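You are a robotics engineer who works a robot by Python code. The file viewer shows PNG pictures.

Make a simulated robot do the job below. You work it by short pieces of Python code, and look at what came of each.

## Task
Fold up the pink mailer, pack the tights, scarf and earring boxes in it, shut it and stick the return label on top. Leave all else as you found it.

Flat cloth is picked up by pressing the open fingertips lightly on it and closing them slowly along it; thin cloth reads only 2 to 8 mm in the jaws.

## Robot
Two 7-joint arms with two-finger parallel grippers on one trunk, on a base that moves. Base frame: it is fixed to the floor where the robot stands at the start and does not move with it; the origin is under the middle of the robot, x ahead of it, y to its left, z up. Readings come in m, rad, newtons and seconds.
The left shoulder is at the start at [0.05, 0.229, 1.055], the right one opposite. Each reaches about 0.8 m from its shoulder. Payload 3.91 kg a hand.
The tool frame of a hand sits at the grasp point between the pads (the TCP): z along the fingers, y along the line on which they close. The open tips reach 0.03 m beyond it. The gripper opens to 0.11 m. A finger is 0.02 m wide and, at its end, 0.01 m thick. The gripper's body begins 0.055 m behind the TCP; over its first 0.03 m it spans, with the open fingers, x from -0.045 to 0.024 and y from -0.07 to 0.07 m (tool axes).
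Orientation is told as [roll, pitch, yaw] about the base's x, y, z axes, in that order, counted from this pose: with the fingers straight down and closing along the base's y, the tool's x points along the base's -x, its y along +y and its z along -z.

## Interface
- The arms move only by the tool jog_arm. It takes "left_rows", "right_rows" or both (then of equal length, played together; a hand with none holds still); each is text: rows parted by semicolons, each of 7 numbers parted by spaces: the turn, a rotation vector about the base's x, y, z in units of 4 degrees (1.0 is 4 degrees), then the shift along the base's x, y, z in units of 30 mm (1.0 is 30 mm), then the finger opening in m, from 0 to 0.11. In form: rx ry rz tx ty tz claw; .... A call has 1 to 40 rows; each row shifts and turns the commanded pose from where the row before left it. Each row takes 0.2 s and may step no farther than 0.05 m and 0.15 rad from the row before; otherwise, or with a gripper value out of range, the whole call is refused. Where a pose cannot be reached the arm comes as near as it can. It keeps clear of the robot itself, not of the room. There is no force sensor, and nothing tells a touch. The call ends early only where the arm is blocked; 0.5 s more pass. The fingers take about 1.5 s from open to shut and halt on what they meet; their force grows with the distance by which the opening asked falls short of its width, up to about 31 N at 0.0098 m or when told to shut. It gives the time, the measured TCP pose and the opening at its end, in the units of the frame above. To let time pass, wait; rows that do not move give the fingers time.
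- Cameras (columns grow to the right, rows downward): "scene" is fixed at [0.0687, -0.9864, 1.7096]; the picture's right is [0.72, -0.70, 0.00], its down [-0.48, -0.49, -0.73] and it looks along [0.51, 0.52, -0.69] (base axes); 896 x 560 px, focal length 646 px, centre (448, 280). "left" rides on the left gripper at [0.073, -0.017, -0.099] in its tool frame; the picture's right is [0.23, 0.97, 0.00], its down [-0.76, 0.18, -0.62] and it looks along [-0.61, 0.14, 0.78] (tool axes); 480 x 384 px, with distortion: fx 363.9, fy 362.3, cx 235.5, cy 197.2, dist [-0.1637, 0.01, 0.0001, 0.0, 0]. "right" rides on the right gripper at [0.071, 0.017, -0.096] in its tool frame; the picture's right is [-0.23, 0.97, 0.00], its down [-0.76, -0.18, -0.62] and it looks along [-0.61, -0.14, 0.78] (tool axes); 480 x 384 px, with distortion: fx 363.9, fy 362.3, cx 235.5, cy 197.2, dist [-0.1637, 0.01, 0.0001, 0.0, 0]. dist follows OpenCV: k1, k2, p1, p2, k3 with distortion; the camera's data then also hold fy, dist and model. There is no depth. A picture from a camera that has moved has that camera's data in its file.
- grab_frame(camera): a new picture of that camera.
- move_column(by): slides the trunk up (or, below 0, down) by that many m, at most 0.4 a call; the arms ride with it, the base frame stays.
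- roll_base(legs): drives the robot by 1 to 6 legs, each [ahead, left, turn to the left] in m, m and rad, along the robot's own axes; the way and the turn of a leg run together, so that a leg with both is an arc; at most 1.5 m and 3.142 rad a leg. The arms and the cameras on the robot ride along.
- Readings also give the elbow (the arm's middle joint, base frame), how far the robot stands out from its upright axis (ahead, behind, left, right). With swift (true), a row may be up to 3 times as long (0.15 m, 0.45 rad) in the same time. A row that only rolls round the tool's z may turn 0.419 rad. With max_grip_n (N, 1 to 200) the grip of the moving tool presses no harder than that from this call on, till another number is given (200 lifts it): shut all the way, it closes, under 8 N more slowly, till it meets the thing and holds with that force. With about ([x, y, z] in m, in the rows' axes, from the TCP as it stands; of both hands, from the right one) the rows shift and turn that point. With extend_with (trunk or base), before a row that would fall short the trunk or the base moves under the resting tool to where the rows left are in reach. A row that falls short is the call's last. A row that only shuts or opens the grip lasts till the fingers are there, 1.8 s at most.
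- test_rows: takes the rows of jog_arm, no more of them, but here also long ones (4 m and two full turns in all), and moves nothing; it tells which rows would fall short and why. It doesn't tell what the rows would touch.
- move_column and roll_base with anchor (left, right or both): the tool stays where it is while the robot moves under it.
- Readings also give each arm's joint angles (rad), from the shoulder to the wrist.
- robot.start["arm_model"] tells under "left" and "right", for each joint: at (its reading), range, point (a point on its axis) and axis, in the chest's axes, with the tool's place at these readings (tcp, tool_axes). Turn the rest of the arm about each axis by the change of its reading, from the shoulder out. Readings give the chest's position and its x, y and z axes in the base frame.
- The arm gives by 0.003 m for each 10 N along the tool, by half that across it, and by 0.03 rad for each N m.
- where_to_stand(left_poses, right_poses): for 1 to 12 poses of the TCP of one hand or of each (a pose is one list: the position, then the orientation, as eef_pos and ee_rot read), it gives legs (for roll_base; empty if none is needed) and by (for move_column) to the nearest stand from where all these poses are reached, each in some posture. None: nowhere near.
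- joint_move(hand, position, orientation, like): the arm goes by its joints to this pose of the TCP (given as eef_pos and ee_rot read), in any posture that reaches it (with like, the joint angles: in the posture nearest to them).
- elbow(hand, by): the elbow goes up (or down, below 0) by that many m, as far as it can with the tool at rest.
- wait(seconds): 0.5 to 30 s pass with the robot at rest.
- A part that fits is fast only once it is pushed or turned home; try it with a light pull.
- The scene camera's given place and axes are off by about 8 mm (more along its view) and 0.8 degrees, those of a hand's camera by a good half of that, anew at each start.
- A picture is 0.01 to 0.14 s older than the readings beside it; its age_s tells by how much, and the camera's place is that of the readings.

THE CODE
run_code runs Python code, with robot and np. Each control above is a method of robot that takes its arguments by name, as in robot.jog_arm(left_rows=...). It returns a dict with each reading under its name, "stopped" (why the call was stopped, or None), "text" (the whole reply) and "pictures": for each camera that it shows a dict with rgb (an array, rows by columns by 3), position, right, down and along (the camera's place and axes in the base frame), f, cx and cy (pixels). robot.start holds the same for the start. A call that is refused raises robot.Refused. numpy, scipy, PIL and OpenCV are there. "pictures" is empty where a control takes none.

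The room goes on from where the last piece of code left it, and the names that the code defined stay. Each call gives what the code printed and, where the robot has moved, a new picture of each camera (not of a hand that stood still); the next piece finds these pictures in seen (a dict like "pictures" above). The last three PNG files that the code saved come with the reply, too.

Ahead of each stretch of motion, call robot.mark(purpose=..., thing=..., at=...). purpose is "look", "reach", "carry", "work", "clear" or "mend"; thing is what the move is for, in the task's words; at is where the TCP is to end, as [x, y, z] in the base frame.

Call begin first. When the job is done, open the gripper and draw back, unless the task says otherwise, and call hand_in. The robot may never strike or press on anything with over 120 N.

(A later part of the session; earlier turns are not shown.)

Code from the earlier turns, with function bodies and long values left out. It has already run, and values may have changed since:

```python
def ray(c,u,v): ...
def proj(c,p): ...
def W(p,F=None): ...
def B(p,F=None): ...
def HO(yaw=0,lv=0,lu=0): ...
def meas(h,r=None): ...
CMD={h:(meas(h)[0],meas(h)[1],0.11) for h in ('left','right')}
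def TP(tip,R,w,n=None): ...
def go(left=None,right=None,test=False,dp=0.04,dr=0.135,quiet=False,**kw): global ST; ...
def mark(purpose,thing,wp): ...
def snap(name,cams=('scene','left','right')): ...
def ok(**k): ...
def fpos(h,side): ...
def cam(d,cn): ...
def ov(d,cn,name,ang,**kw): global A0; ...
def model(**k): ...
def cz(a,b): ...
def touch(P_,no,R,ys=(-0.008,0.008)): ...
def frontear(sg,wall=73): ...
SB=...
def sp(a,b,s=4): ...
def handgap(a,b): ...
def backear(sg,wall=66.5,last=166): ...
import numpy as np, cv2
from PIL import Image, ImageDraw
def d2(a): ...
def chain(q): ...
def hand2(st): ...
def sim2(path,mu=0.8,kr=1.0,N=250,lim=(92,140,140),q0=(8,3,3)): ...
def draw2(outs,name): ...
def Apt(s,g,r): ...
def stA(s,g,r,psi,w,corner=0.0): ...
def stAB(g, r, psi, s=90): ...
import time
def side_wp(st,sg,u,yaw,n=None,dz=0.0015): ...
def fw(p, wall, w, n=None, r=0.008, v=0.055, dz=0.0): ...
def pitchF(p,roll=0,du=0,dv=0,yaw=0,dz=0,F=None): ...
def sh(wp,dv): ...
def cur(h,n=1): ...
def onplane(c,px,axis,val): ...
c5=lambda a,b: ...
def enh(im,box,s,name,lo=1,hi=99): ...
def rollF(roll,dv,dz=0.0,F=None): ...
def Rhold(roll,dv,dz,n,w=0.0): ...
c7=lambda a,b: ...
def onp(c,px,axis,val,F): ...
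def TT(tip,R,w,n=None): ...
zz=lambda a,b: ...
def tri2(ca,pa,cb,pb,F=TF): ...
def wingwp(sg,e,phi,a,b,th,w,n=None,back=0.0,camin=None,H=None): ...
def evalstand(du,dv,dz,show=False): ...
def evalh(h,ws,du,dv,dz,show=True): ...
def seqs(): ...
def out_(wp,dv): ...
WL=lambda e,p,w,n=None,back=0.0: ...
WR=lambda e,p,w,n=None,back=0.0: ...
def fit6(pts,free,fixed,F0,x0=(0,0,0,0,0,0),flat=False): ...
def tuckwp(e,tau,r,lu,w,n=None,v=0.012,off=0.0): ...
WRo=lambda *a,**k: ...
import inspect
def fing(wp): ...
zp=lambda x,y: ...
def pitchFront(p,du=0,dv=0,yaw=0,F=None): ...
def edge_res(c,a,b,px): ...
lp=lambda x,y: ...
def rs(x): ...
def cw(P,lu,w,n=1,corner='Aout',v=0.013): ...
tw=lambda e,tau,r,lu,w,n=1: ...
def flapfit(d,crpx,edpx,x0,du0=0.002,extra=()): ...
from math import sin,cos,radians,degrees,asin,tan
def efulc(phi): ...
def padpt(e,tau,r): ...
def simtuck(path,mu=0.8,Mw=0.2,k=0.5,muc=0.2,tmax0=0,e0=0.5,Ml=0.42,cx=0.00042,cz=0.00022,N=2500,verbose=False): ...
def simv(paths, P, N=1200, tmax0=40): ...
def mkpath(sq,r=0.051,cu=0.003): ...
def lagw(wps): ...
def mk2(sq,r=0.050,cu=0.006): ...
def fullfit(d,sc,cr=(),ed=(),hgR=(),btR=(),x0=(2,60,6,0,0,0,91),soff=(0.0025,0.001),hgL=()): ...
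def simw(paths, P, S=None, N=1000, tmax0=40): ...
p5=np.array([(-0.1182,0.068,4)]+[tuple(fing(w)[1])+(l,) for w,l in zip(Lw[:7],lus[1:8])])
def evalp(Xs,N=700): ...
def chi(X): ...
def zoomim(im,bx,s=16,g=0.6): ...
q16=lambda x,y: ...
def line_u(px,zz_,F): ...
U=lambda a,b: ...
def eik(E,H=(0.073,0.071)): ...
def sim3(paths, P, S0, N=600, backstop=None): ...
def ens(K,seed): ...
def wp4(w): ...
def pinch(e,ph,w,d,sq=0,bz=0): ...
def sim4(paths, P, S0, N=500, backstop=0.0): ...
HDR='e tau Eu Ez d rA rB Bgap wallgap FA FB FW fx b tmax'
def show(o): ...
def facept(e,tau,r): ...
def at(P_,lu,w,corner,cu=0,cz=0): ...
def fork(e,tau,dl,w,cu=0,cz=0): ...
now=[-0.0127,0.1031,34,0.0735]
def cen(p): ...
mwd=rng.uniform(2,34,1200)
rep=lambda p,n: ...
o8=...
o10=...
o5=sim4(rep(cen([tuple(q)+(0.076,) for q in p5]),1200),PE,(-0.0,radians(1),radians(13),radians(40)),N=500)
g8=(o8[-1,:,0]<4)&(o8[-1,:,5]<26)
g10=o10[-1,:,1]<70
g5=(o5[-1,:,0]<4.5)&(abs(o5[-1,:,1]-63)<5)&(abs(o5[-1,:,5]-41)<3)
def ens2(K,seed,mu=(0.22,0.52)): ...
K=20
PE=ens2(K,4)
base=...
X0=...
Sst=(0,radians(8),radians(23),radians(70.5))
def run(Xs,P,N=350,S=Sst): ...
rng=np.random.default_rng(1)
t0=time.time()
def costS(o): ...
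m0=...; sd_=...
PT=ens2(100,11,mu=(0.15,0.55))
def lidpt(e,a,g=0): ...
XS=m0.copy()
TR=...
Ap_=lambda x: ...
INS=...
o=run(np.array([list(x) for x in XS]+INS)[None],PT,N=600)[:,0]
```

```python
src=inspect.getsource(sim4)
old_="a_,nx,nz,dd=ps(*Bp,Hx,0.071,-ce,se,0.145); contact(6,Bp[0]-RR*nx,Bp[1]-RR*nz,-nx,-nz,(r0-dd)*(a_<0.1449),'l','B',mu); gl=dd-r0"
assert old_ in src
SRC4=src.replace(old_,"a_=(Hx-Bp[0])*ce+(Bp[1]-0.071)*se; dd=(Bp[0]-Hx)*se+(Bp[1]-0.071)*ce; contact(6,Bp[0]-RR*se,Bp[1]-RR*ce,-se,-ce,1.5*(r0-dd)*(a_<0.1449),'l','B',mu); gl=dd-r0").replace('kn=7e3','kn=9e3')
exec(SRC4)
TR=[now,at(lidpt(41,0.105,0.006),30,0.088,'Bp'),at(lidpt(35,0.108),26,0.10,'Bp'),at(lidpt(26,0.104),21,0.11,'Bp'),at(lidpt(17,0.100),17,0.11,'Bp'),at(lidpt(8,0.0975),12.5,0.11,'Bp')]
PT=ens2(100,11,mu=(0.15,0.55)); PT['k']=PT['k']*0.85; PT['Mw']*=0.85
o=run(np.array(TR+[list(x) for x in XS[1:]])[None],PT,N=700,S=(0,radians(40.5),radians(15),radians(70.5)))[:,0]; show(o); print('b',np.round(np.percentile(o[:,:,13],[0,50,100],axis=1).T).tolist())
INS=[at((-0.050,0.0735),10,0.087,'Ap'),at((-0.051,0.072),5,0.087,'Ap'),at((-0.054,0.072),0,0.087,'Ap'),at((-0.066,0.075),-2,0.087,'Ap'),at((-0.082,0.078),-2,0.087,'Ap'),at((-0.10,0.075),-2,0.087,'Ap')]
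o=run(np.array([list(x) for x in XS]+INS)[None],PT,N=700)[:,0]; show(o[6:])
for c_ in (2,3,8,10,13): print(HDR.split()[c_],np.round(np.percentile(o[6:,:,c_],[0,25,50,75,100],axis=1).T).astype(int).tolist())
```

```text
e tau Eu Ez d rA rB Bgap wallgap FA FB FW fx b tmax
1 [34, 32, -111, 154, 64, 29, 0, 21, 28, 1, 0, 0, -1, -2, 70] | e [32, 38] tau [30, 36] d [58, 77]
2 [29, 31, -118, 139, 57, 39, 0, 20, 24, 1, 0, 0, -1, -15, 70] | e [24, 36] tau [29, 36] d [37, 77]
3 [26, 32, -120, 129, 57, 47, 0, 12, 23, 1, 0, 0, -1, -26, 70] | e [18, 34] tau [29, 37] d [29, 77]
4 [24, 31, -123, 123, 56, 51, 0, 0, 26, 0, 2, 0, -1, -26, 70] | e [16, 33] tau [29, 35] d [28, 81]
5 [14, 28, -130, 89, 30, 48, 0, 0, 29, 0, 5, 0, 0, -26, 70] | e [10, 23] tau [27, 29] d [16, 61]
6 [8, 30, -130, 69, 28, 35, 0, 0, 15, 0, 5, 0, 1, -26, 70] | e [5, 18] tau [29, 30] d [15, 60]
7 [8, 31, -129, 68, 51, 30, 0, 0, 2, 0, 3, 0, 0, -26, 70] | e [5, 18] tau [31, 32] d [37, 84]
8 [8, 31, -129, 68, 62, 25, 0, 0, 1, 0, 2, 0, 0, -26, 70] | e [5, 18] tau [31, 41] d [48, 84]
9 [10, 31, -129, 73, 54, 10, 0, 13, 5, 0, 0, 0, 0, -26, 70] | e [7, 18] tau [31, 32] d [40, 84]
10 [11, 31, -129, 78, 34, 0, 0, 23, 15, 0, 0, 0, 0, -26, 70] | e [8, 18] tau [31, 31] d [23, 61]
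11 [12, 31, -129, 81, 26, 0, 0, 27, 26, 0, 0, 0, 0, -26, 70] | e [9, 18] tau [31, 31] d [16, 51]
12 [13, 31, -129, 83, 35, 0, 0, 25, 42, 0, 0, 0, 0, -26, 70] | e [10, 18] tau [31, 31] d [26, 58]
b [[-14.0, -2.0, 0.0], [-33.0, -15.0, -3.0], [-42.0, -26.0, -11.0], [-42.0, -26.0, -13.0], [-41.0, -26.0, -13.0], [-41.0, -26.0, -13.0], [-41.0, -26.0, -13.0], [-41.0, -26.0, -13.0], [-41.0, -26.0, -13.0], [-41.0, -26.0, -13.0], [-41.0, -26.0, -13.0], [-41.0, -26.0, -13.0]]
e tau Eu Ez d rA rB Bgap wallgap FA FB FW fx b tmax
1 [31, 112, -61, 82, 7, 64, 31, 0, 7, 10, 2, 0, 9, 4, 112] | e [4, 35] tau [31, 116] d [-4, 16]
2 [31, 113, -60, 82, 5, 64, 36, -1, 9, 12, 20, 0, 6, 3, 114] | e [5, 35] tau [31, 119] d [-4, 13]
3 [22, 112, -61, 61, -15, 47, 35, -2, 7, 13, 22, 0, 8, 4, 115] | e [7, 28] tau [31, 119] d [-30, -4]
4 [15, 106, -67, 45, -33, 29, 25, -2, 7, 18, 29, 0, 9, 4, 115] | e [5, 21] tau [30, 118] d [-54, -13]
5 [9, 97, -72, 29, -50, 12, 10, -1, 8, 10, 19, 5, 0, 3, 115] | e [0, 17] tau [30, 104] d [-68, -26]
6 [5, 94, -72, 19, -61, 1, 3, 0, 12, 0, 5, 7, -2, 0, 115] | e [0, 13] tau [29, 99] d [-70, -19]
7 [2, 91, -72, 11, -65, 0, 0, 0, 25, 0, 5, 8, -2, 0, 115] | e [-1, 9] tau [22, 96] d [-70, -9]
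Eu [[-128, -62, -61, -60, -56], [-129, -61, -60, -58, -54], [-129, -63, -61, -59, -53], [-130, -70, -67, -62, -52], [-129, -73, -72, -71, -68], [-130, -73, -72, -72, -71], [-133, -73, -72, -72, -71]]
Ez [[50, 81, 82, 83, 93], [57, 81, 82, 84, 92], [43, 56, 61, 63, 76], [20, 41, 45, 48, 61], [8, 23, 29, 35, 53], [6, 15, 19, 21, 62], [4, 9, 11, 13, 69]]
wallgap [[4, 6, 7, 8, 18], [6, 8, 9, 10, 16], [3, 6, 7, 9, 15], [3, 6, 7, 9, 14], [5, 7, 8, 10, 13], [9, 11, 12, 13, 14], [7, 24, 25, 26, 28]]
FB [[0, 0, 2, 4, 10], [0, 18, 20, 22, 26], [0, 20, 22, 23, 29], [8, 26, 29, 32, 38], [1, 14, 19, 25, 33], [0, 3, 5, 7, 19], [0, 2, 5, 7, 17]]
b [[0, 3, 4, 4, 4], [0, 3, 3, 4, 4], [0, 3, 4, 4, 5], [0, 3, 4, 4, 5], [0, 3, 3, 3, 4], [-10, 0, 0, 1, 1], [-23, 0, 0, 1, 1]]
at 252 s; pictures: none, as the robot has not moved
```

```python
Bnow=np.array([0.0181,0.1241])
TR=[at(Bnow,34,0.085,'Bp'),at(lidpt(41,0.100,0.006),31,0.086,'Bp'),at(lidpt(35,0.106),26,0.098,'Bp'),at(lidpt(26,0.104),21,0.11,'Bp'),at(lidpt(17,0.100),17,0.11,'Bp'),at(lidpt(8,0.0975),13,0.11,'Bp')]
print(np.round(TR,4))
o=run(np.array(TR+[list(x) for x in XS[1:4]])[None],PT,N=700,S=(0,radians(40.5),radians(15),radians(70.5)))[:,0]; show(o); print('b',np.round(np.percentile(o[:,:,13],[0,50,100],axis=1).T).tolist())
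def hw(x,n=1,v=0.013,dv=(0.0005,0.001,0.0008)): return sh(TP((x[0],v,x[1]),HO(-90,0,x[2]),float(x[3]),n),dv)
for x in list(XS)+INS: print(np.round(x,4),handgap(hw(x),CMD['right']))
print(ok(left=[hw(x) for x in TR[1:]+list(XS[1:])+INS],dr=0.1495))
```

```text
[[-0.0171  0.1003 34.      0.085 ]
 [-0.0346  0.1199 31.      0.086 ]
 [-0.0572  0.1113 26.      0.098 ]
 [-0.0713  0.098  21.      0.11  ]
 [-0.0749  0.0854 17.      0.11  ]
 [-0.077   0.0734 13.      0.11  ]]
e tau Eu Ez d rA rB Bgap wallgap FA FB FW fx b tmax
1 [38, 31, -105, 168, 77, 26, 0, 12, 24, 0, 0, 0, 0, 0, 70] | e [35, 40] tau [29, 33] d [72, 81]
2 [36, 30, -108, 163, 69, 51, 0, 0, 32, 0, 1, 0, -1, 0, 70] | e [31, 38] tau [29, 31] d [56, 74]
3 [27, 29, -120, 136, 52, 64, 0, 0, 48, 0, 2, 0, 0, 0, 70] | e [26, 29] tau [28, 30] d [49, 57]
4 [18, 29, -128, 105, 34, 64, 0, 0, 52, 0, 2, 0, 0, 0, 70] | e [17, 21] tau [28, 30] d [30, 38]
5 [9, 29, -130, 73, 11, 64, 0, 0, 53, 0, 3, 0, 0, 0, 70] | e [8, 12] tau [27, 30] d [8, 17]
6 [7, 31, -129, 61, 11, 64, 0, -1, 50, 12, 12, 0, 11, 3, 70] | e [5, 9] tau [28, 32] d [7, 17]
7 [6, 48, -119, 44, 11, 64, 0, -1, 39, 11, 11, 0, 12, 3, 70] | e [4, 9] tau [43, 50] d [8, 17]
8 [6, 56, -112, 38, 11, 64, 0, -1, 32, 12, 12, 0, 13, 4, 70] | e [4, 9] tau [52, 62] d [8, 17]
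b [[-0.0, 0.0, 0.0], [-3.0, -0.0, 0.0], [-3.0, -0.0, 0.0], [-3.0, -0.0, 0.0], [-3.0, -0.0, 0.0], [1.0, 3.0, 4.0], [2.0, 3.0, 5.0], [3.0, 4.0, 5.0]]
[-0.0785  0.0745 11.8279  0.11  ] (np.float64(0.06), 'fin+1', 'body')
[-0.0652  0.0642 15.2951  0.1054] (np.float64(0.055), 'fin+1', 'body')
[-0.0547  0.0564 23.978   0.1061] (np.float64(0.053), 'fin+1', 'body')
[-0.0476  0.0531 27.2079  0.1059] (np.float64(0.05), 'fin+1', 'body')
[-0.0369  0.0694 24.834   0.1054] (np.float64(0.032), 'fin+1', 'body')
[-0.0234  0.083  17.1136  0.1072] (np.float64(0.011), 'fin+1', 'body')
[-0.0171  0.0898 14.88    0.0985] (np.float64(0.006), 'fin+1', 'body')
[-0.0069  0.0878 15.7107  0.087 ] (np.float64(0.002), 'fin+1', 'body')
[-0.0072  0.0811 10.      0.087 ] (np.float64(0.0), 'fin+1', 'body')
[-0.0077  0.0758  5.      0.087 ] (np.float64(0.0), 'fin+1', 'body')
[-0.0105  0.072   0.      0.087 ] (np.float64(0.0), 'fin+1', 'body')
[-0.0225  0.0735 -2.      0.087 ] (np.float64(0.0), 'body', 'body')
[-0.0385  0.0765 -2.      0.087 ] (np.float64(0.005), 'body', 'wrist')
[-0.0565  0.0735 -2.      0.087 ] (np.float64(0.023), 'body', 'wrist')
19 rows: every row is in reach
True
at 252 s; pictures: scene
```

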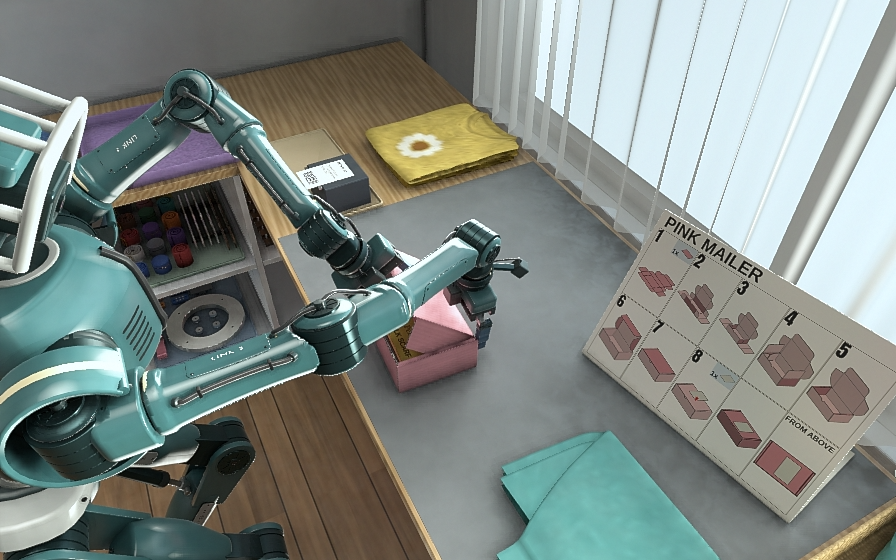

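```python
hw=lambda x,n=1,v=0.011,dv=(0.0005,0.001,0.0008): sh(TP((x[0],v,x[1]),HO(-90,0,x[2]),float(x[3]),n),dv)
TR[-1]=at(lidpt(8,0.098),12.3,0.11,'Bp')
Lw6=[hw(x,v=v) for x,v in zip(TR[1:],(0.013,0.012,0.011,0.011,0.011))]
Lw6[0]=Lw6[0][:3]+(2,)
Rw6=[sh(cur('right',3),(0.0005,-0.014,0))]
if ok(left=Lw6,right=Rw6):
    mark('mend','tuck flap of the pink mailer',Lw6[-1])
    go(left=Lw6,right=Rw6)
    d=snap('tk11'); print(fpos('left',-1),fpos('left',1),fpos('right',-1),fpos('right',1))
    enh(d['scene']['rgb'],SB,4,'z.png')
    Image.fromarray(d['left']['rgb']).resize((960,768),Image.BICUBIC).save('l.png')
```

```text
6 rows: every row is in reach
left  tcp [-0.0832  0.0105  0.1038] tip [-0.0768  0.0105  0.0745] w 0.1099 dev mm [ 0.3 -1.5 -0.4] deg [ 0.1 -0.1 -0. ] q [ 2.01  0.04 -2.05  1.52  1.84 -1.11 -0.28]
right tcp [ 0.0861 -0.0565  0.0718] tip [ 0.0861 -0.0513  0.0423] w 0.1102 dev mm [-1.5  0.2 -0.7] deg [-0.  -0.1  0. ] q [ 1.65  0.15 -1.93  0.6  -1.08  1.37  0.44]
t 253.5 chest z 1.0524 stopped None
[-0.1304  0.0105  0.0628] [-0.0231  0.0105  0.0863] [0.0853 0.003  0.0518] [ 0.0869 -0.1056  0.0328]
at 254 s; pictures: scene, right, left, z.png, l.png
```

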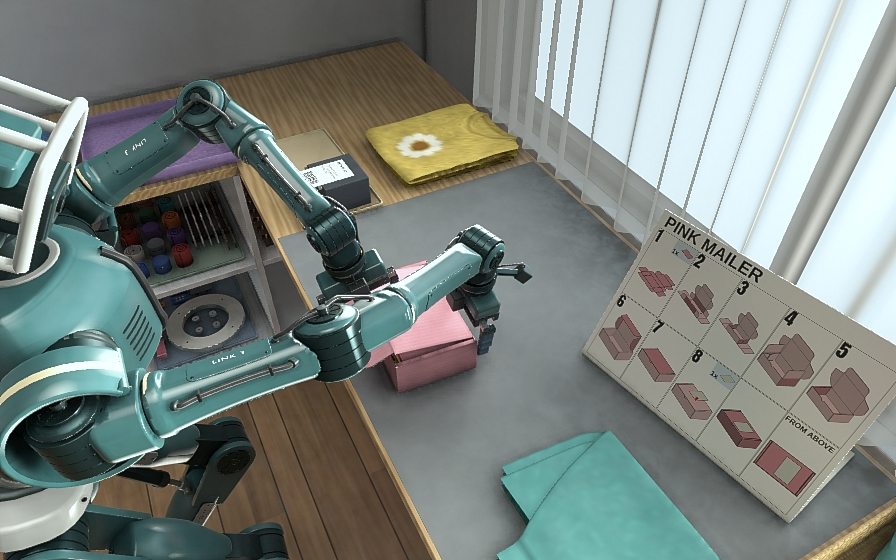

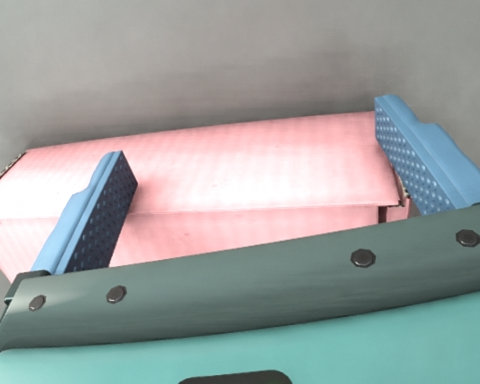

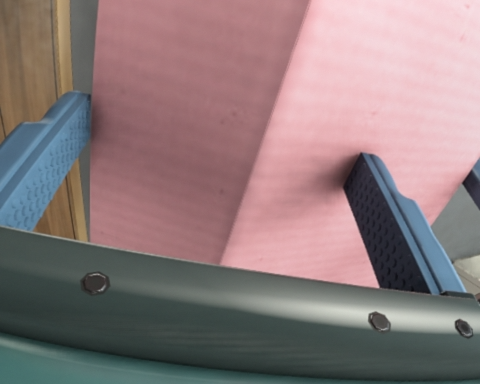

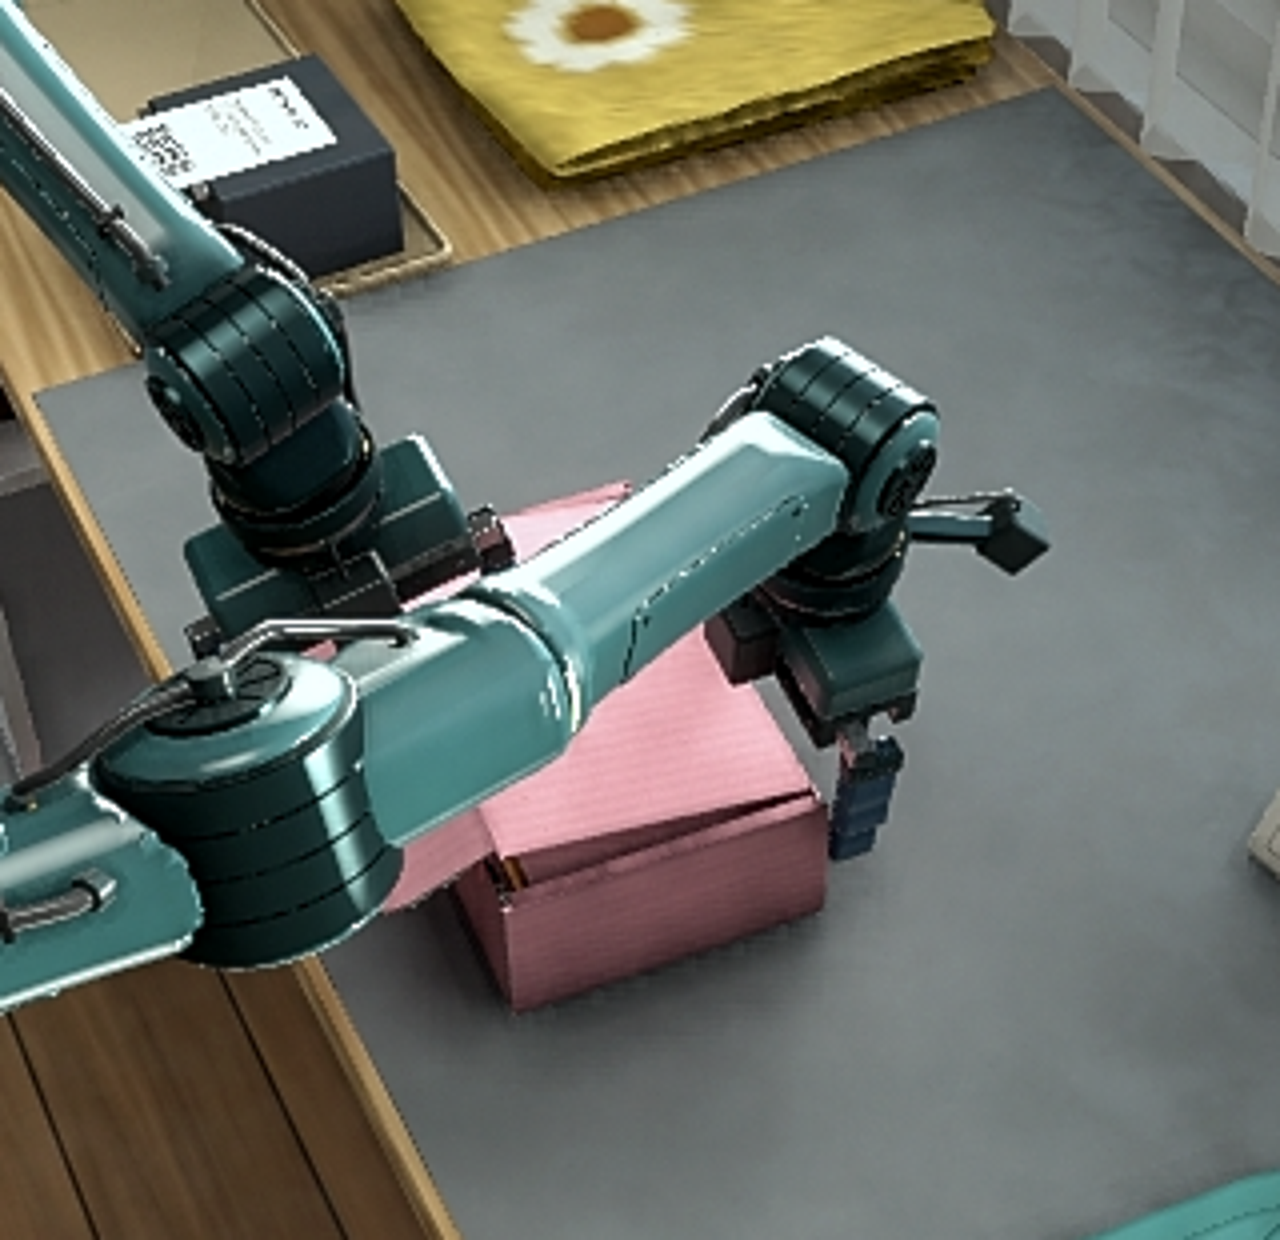

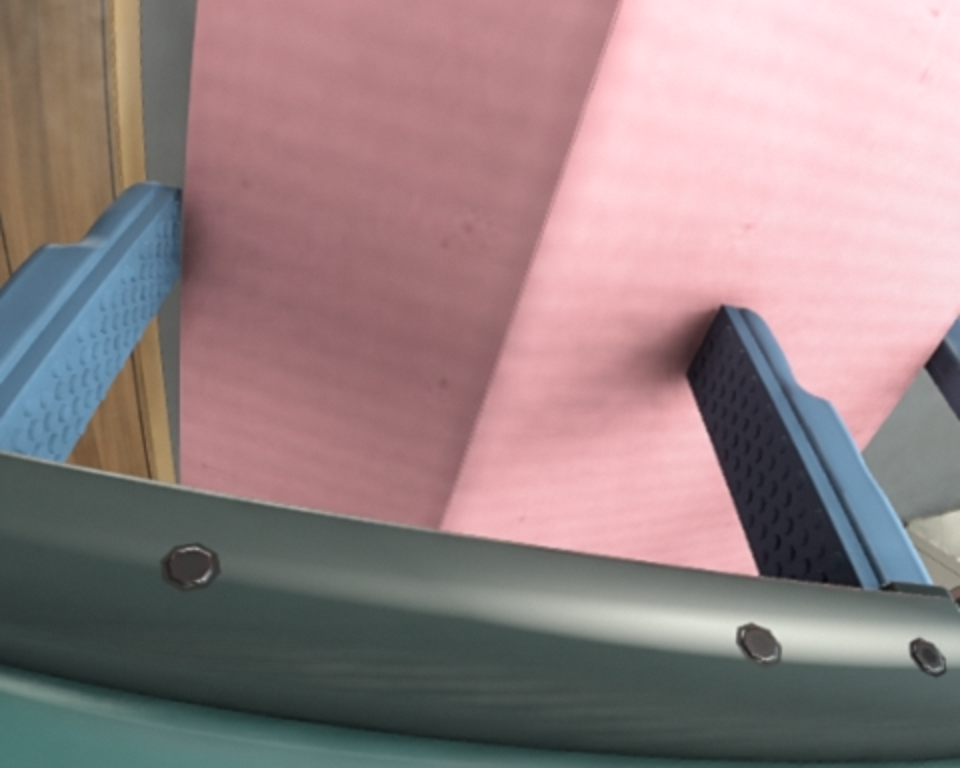

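```python
xf,Ff,Af=fullfit(d,[('sR',0,(514,1011)),('sR',1,(509,907)),('sR',2,(826,802)),('sR',3,(823,906)),('wR',6,(517,857)),('sL',2,(626,484))],cr=((621,5),(531,270),(440,525)),ed=((197,5),(183,200),(181,480)),hgR=((10,220),(200,212),(370,205)),btR=((28,150),(200,128),(370,112)),x0=(8,30,0,0,0,0,91))
print('B in box',B(W(fpos('left',1)),Ff))
def intool(Af,Ff):
    p_,R_,w_=meas('left'); M=model(**Af)
    for nm,P in (('edge',M['tuck'][4]),('crease',M['tuck'][0])):
        P=P.copy();P[1]=0.011; q=(W(P,Ff)-p_)@R_; print(nm,'from A pad %.4f, above tips %.4f'%(q[1]+w_/2,0.03-q[2]))
intool(Af,Ff)
# check of the camera against the fingertips
cL=cam(d,'left'); p_,R_,w_=meas('left')
for sg in (-1,1): print([np.round((np.array(proj(cL,p_+R_@[x_,sg*w_/2,0.03]))+0.5)*2).tolist() for x_ in (0.01,-0.01)])
ov(d,'scene','z.png',Af,box=SB,s=4,F=Ff)
```

```text
{'e': 8.5, 'tau': 31.7, 'du': -1.0, 'dv': 2.1, 'yaw': -0.7, 'pitch': -0.4, 'Bk': 91.0} res [ 0.4  0.4 -0.5 -0.3  0.2  0.1 -0.4  0.1  0.1 -0.   0.1  0.2 -0.3  0.3 -1.2  0.1  0.7 -0.1  0.1  0.2  1.  -1.9  1.3 -0.4  0.  -0.1]
in box: A pad [-0.13    0.0077  0.0624] r 0.0672 off -0.0037 crease [-0.0697  0.0923] edge [-0.1294  0.0666]
B in box [-0.0228  0.009   0.0867]
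edge from A pad 0.0016, above tips 0.0040
crease from A pad 0.0655, above tips 0.0159
[[185.0, 187.0], [184.0, 275.0]]
[[716.0, 300.0], [679.0, 373.0]]
at 254 s; pictures: z.png
```

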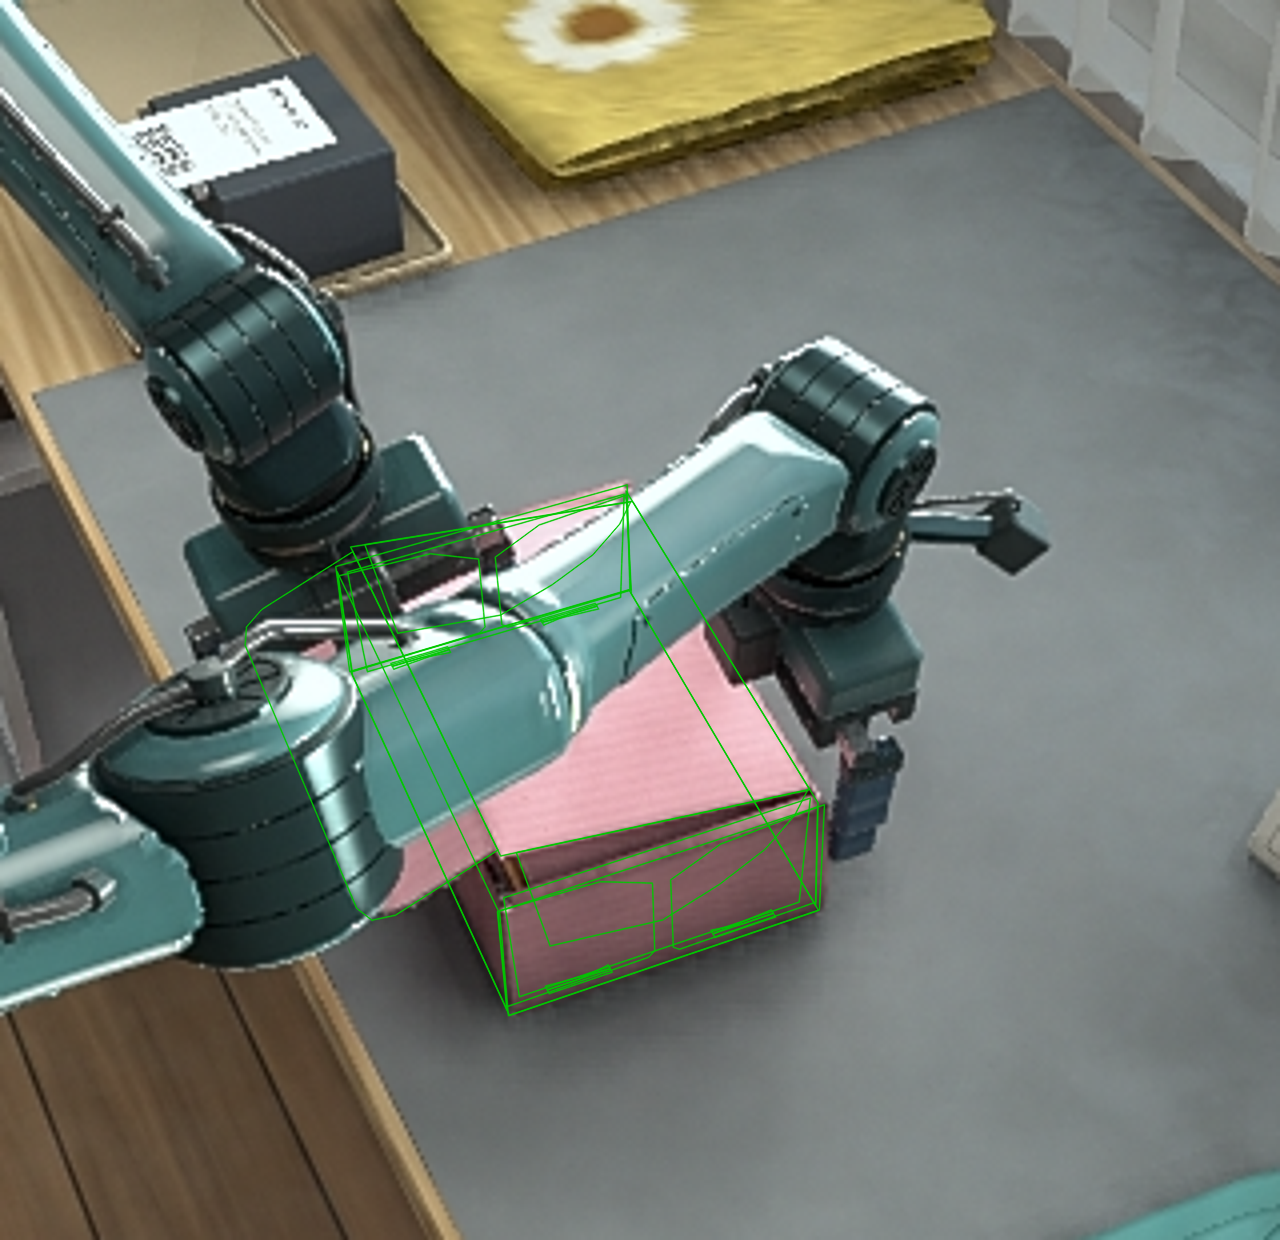

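```python
def dip(x,dz):   # lower finger A by dz about finger B
    l=np.radians(x[2]); Bp=np.array([x[0]+x[3]/2*np.cos(l),x[1]+x[3]/2*np.sin(l)]); return at(Bp,x[2]+np.degrees(dz/x[3]),x[3],'Bp')
cur4=[-0.0768,0.0745,12.3,0.11]
PT=ens2(100,11,mu=(0.15,0.55)); PT['k']=PT['k']*0.85; PT['Mw']*=0.85
for dz0,dz in ((0.002,0.001),(0.003,0.002)):
    P2=[cur4,dip(cur4,dz0)]+[dip(x,dz) for x in XS[1:]]
    o=run(np.array(P2+INS)[None],PT,N=700,S=(-0.001,radians(8.5),radians(23.0),radians(71.5)))[:,0]; show(o[:11]); print('inserted',((o[-1,:,2]>-75)&(o[-1,:,1]>85)).mean())
```

```text
e tau Eu Ez d rA rB Bgap wallgap FA FB FW fx b tmax
1 [9, 31, -129, 68, 7, 64, 0, 0, 53, 0, 0, 0, 0, -1, 72] | e [8, 10] tau [31, 34] d [5, 9]
2 [6, 35, -127, 57, 8, 64, 0, -1, 50, 11, 12, 0, 10, 2, 72] | e [5, 9] tau [32, 38] d [5, 10]
3 [6, 51, -116, 41, 8, 64, 0, -1, 38, 10, 9, 0, 11, 3, 72] | e [4, 8] tau [47, 58] d [5, 10]
4 [6, 60, -109, 35, 9, 64, 0, -1, 30, 11, 10, 0, 12, 3, 72] | e [3, 8] tau [55, 67] d [5, 10]
5 [15, 76, -98, 53, 9, 64, 0, 0, 20, 9, 1, 0, 9, 4, 76] | e [13, 17] tau [69, 82] d [6, 14]
6 [25, 88, -87, 74, 9, 64, 0, 1, 10, 9, 0, 0, 9, 4, 88] | e [23, 27] tau [81, 94] d [6, 18]
7 [30, 97, -77, 85, 10, 64, 7, 0, 5, 9, 0, 0, 9, 4, 97] | e [28, 34] tau [91, 103] d [6, 19]
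8 [32, 112, -61, 84, 10, 64, 30, 0, 7, 10, 4, 0, 9, 4, 112] | e [30, 37] tau [107, 116] d [7, 20]
9 [32, 113, -60, 85, 8, 64, 36, -2, 9, 12, 21, 0, 6, 3, 113] | e [29, 36] tau [107, 119] d [2, 14]
10 [22, 112, -61, 62, -15, 47, 36, -2, 8, 13, 22, 0, 8, 4, 115] | e [15, 33] tau [102, 120] d [-30, 5]
11 [15, 106, -67, 45, -32, 29, 26, -2, 7, 18, 29, 0, 9, 4, 115] | e [5, 21] tau [93, 120] d [-54, -22]
inserted 1.0
e tau Eu Ez d rA rB Bgap wallgap FA FB FW fx b tmax
1 [9, 31, -129, 69, 8, 64, 0, 0, 53, 0, 0, 0, 0, -1, 72] | e [8, 10] tau [31, 34] d [6, 10]
2 [6, 35, -128, 57, 9, 64, 0, -1, 49, 11, 12, 0, 10, 2, 72] | e [5, 9] tau [32, 37] d [5, 11]
3 [6, 51, -116, 41, 10, 64, 0, -1, 37, 10, 9, 0, 11, 3, 72] | e [4, 8] tau [47, 56] d [6, 11]
4 [6, 60, -109, 35, 10, 64, 0, -1, 30, 11, 10, 0, 12, 3, 72] | e [3, 8] tau [55, 66] d [6, 12]
5 [15, 76, -99, 53, 10, 64, 0, 0, 19, 9, 1, 0, 9, 4, 76] | e [13, 17] tau [69, 82] d [6, 16]
6 [25, 88, -87, 74, 11, 64, 0, 1, 9, 9, 0, 0, 9, 4, 88] | e [23, 27] tau [80, 94] d [7, 20]
7 [30, 97, -78, 85, 11, 64, 7, 0, 4, 9, 0, 0, 9, 4, 97] | e [28, 35] tau [90, 103] d [7, 21]
8 [32, 112, -62, 84, 11, 64, 30, 0, 7, 10, 4, 0, 9, 4, 112] | e [29, 37] tau [106, 115] d [7, 22]
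9 [33, 113, -60, 86, 9, 64, 36, -2, 10, 12, 22, 0, 5, 3, 113] | e [29, 36] tau [107, 119] d [2, 16]
10 [22, 112, -61, 62, -15, 48, 36, -2, 8, 13, 22, 0, 8, 4, 115] | e [15, 33] tau [103, 120] d [-29, 6]
11 [15, 106, -67, 45, -32, 30, 27, -2, 7, 18, 29, 0, 9, 4, 115] | e [5, 21] tau [93, 120] d [-54, -22]
inserted 1.0
at 254 s; pictures: none, as the robot has not moved
```

```python
def setw(x,w):
    return at(Ap_(x),x[2],w,'Ap')
PF=[dip(cur4,0.0025)]+[dip(x,0.0015) for x in XS[1:]]
for i in range(1,6): PF[i]=setw(PF[i],0.1058)
print(np.round(PF,4))
dv0=(0.0002,0.001,0.0006)
Lw7=[hw(x,n,dv=dv0) for x,n in zip(PF[:4],(1,2,2,1))]
if ok(left=Lw7):
    mark('work','tuck flap of the pink mailer',Lw7[-1])
    go(left=Lw7)
    d=snap('tk12'); print(fpos('left',-1),fpos('left',1))
    enh(d['scene']['rgb'],SB,4,'z.png')
    Image.fromarray(d['left']['rgb']).resize((960,768),Image.BICUBIC).save('l.png')
```

```text
[[-0.0765  0.0733 13.6022  0.11  ]
 [-0.0648  0.0635 16.1103  0.1058]
 [-0.0545  0.0556 24.7878  0.1058]
 [-0.0473  0.0524 28.0198  0.1058]
 [-0.0364  0.0688 25.6491  0.1058]
 [-0.0238  0.0821 17.9156  0.1058]
 [-0.0169  0.0891 15.7529  0.0985]
 [-0.0066  0.087  16.6986  0.087 ]]
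6 rows: every row is in reach
left  tcp [-0.0683  0.0108  0.0812] tip [-0.054   0.0107  0.0549] w 0.1079 dev mm [-7.1 -1.2  1.7] deg [ 0.2 -0.5 -0.4] q [ 2.06 -0.02 -2.2   1.66  1.5  -0.92  0.07]
right tcp [ 0.0906 -0.0606  0.0727] tip [ 0.0912 -0.0555  0.0432] w 0.1095 dev mm [ 3.  -3.9  0.2] deg [-0.3 -1.  -1.8] q [ 1.65  0.14 -1.94  0.58 -1.08  1.36  0.46]
t 255.2 chest z 1.0534 stopped None
[-0.1014  0.0112  0.0291] [-0.0066  0.0103  0.0806]
at 255 s; pictures: scene, right, left, z.png, l.png
```

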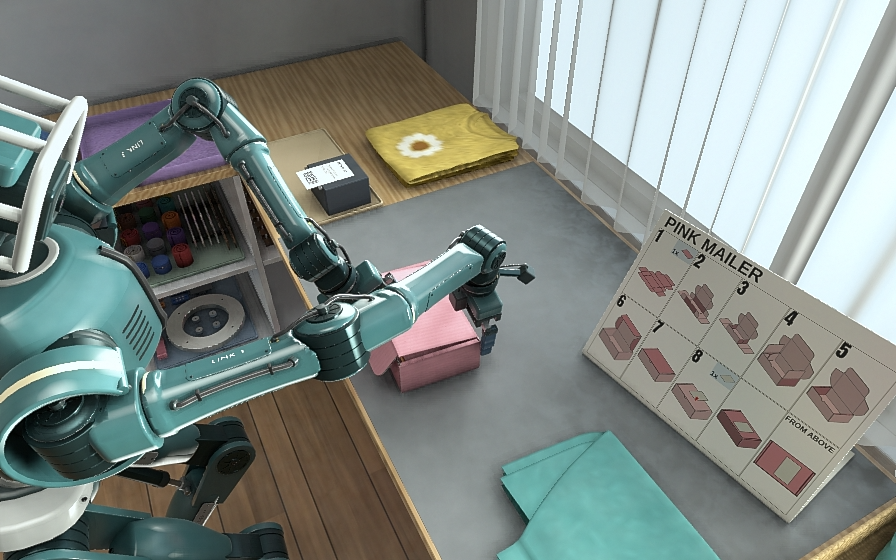

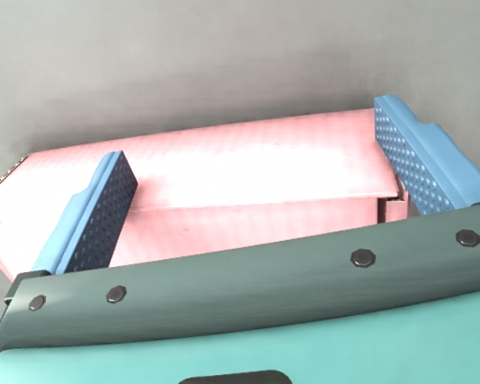

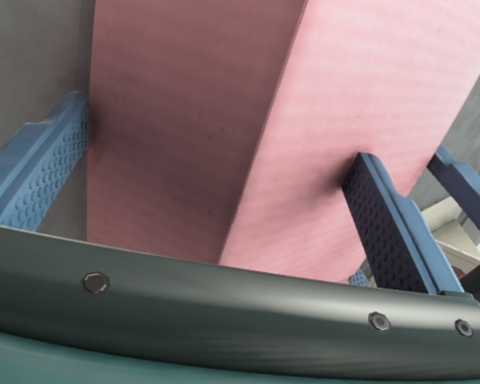

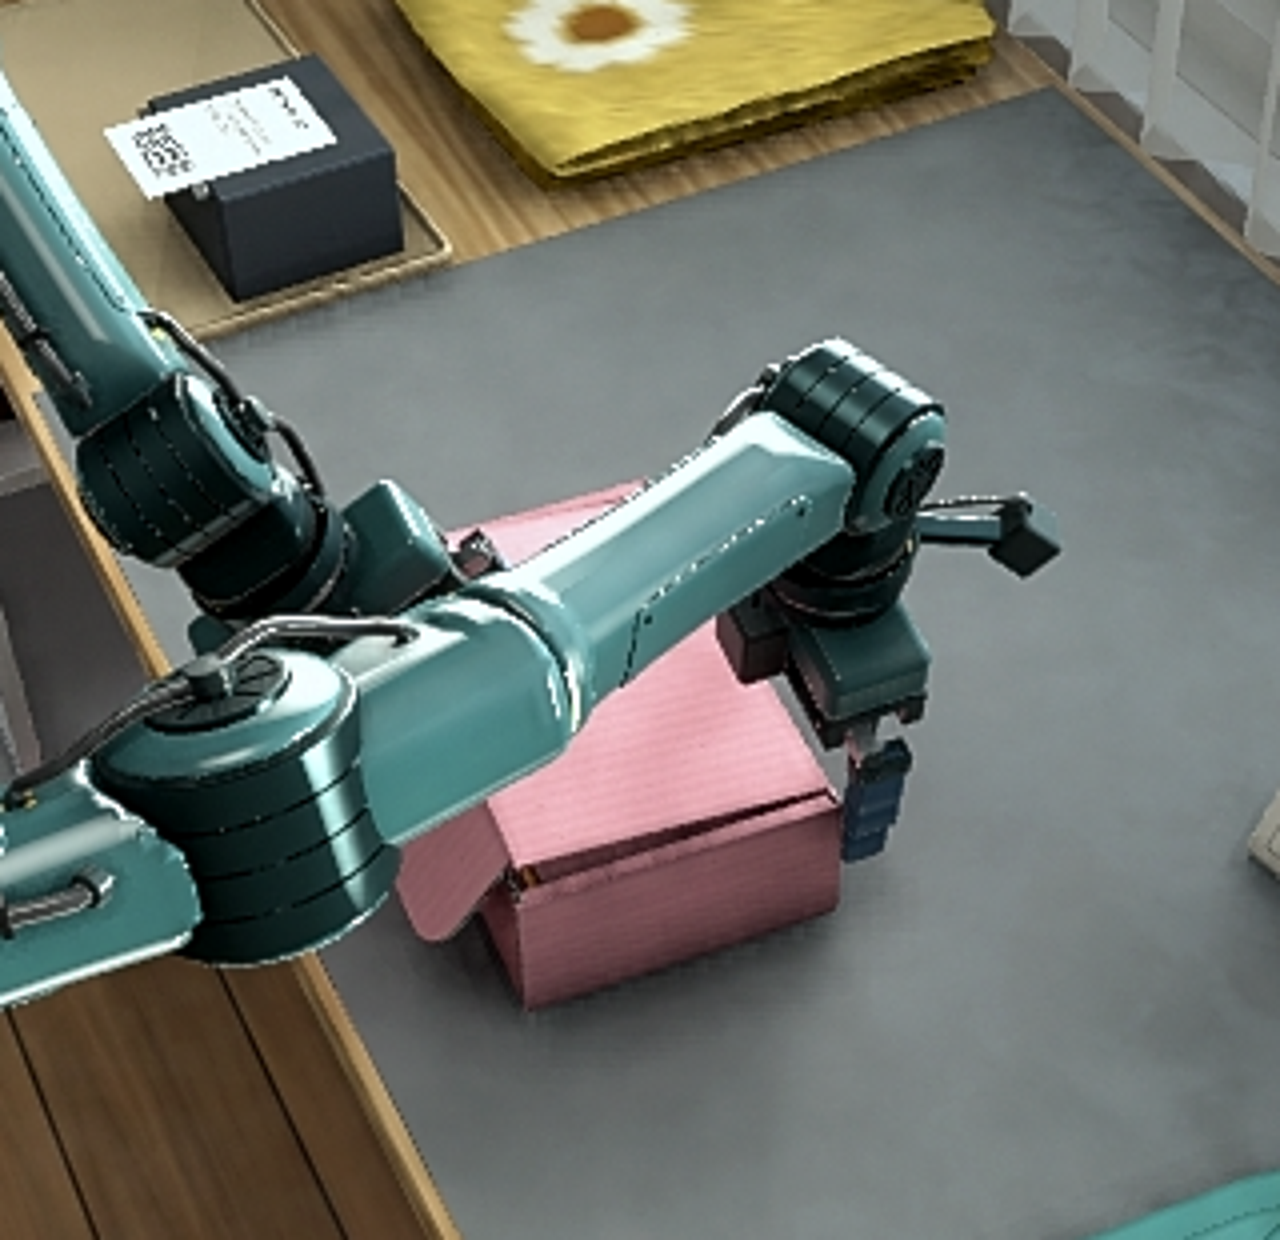

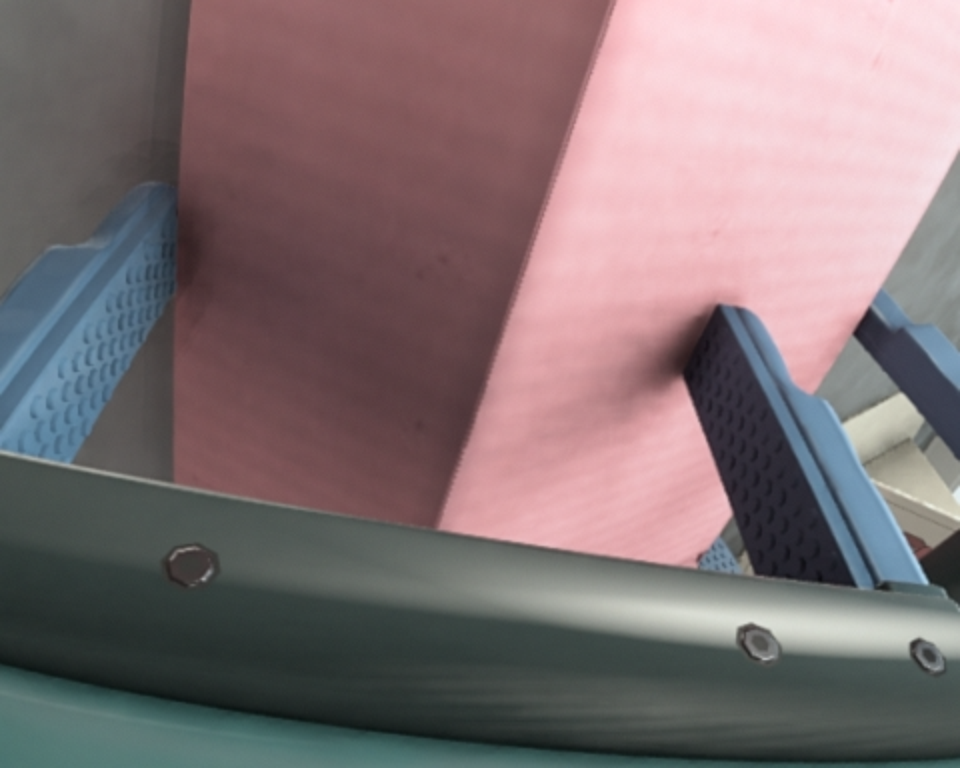

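```python
xf,Ff,Af=fullfit(d,[('sR',0,(527,1010)),('sR',1,(522,904)),('sR',2,(839,802)),('sR',3,(836,906)),('wR',6,(526,866))],cr=((614,5),(527,265),(438,525)),ed=((191,5),(178,200),(174,480)),hgR=((10,218),(200,208),(370,198)),btR=((30,154),(200,127),(370,109)),x0=(6,58,4,0,0,0,91))
intool(Af,Ff); print('B in box',B(W(fpos('left',1)),Ff), 'backstop',[B(W(fpos('right',s_)),Ff) for s_ in (-1,1)])
cL=cam(d,'left'); p_,R_,w_=meas('left')
def dpad(d,px):
    cL=cam(d,'left'); p_,R_,w_=meas('left'); o_,r_=ray(cL,*lp(*px)); o_=(o_-p_)@R_; r_=r_@R_; t=(-w_/2-o_[1])/r_[1]; q=o_+t*r_; return np.round([q[0],0.03-q[2]],4)
print('edge on pad plane (x, d)',dpad(d,(178,205)),dpad(d,(176,290)),'tip corner',dpad(d,(186,188)))
```

```text
{'e': 5.1, 'tau': 57.5, 'du': 6.3, 'dv': 1.4, 'yaw': -1.6, 'pitch': -0.5, 'Bk': 91.1} res [ 0.1  0.2 -0.1 -0.1 -0.   0.2  0.2  0.1  0.1 -0.6  0.3 -0.  -0.4 -0.2 -1.1  0.1  1.1  0.1  0.3  0.4  1.9 -1.7  0.  -0.2]
in box: A pad [-0.1082  0.0088  0.0289] r 0.0665 off -0.0040 crease [-0.0707  0.084 ] edge [-0.1105  0.0326]
edge from A pad -0.0001, above tips 0.0043
crease from A pad 0.0595, above tips 0.0301
B in box [-0.0138  0.0106  0.0811] backstop [array([0.0852, 0.0014, 0.0537]), array([ 0.0868, -0.1065,  0.0353])]
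edge on pad plane (x, d) [0.0109 0.0067] [-0.0071  0.0075] tip corner [0.0124 0.0022]
at 255 s; pictures: none, as the robot has not moved
```

```python
PF2=[np.array(x)+[0.0025,0,0,0] for x in PF[4:]]
Lw8=lagw([hw(x,1,dv=dv0) for x in PF2])
Lw8[0]=Lw8[0][:3]+(2,)
print([np.round(fing(w),4).tolist() for w in Lw8],[w[2] for w in Lw8],handgap(Lw8[-1],CMD['right']))
if ok(left=Lw8):
    mark('work','tuck flap of the pink mailer',Lw8[-1])
    go(left=Lw8)
    d=snap('tk13'); print(fpos('left',-1),fpos('left',1))
    enh(d['scene']['rgb'],SB,4,'z.png')
    Image.fromarray(d['left']['rgb']).resize((960,768),Image.BICUBIC).save('l.png')
```

```text
[[[-0.0886, 0.043], [-0.0814, 0.0465], [0.014, 0.0923]], [[-0.079, 0.0639], [-0.0714, 0.0664], [0.0292, 0.0989]], [[-0.0728, 0.0732], [-0.0651, 0.0753], [0.0367, 0.1041]], [[-0.0588, 0.0712], [-0.0511, 0.0735], [0.0432, 0.1018]], [[-0.0533, 0.0728], [-0.0456, 0.0751], [0.0377, 0.1001]]] [0.1058, 0.1058, 0.1058, 0.09846644301896935, 0.08699694712538872] (np.float64(0.001), 'fin+1', 'body')
6 rows: every row is in reach
left  tcp [-0.0217  0.0094  0.1138] tip [-0.0138  0.0095  0.0849] w 0.1001 dev mm [-9.2 -2.6 -2.5] deg [ 0.5  1.5 -0.8] q [ 1.96 -0.02 -2.06  1.26  1.87 -1.14 -0.47]
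right tcp [ 0.0923 -0.0623  0.0721] tip [ 0.093  -0.0572  0.0426] w 0.1095 dev mm [ 4.7 -5.7 -0.4] deg [-0.2 -1.1 -2.2] q [ 1.65  0.14 -1.94  0.57 -1.08  1.36  0.46]
t 257.0 chest z 1.0533 stopped None
[-0.0621  0.0103  0.0717] [0.0344 0.0087 0.0981]
at 257 s; pictures: scene, left, z.png, l.png
```

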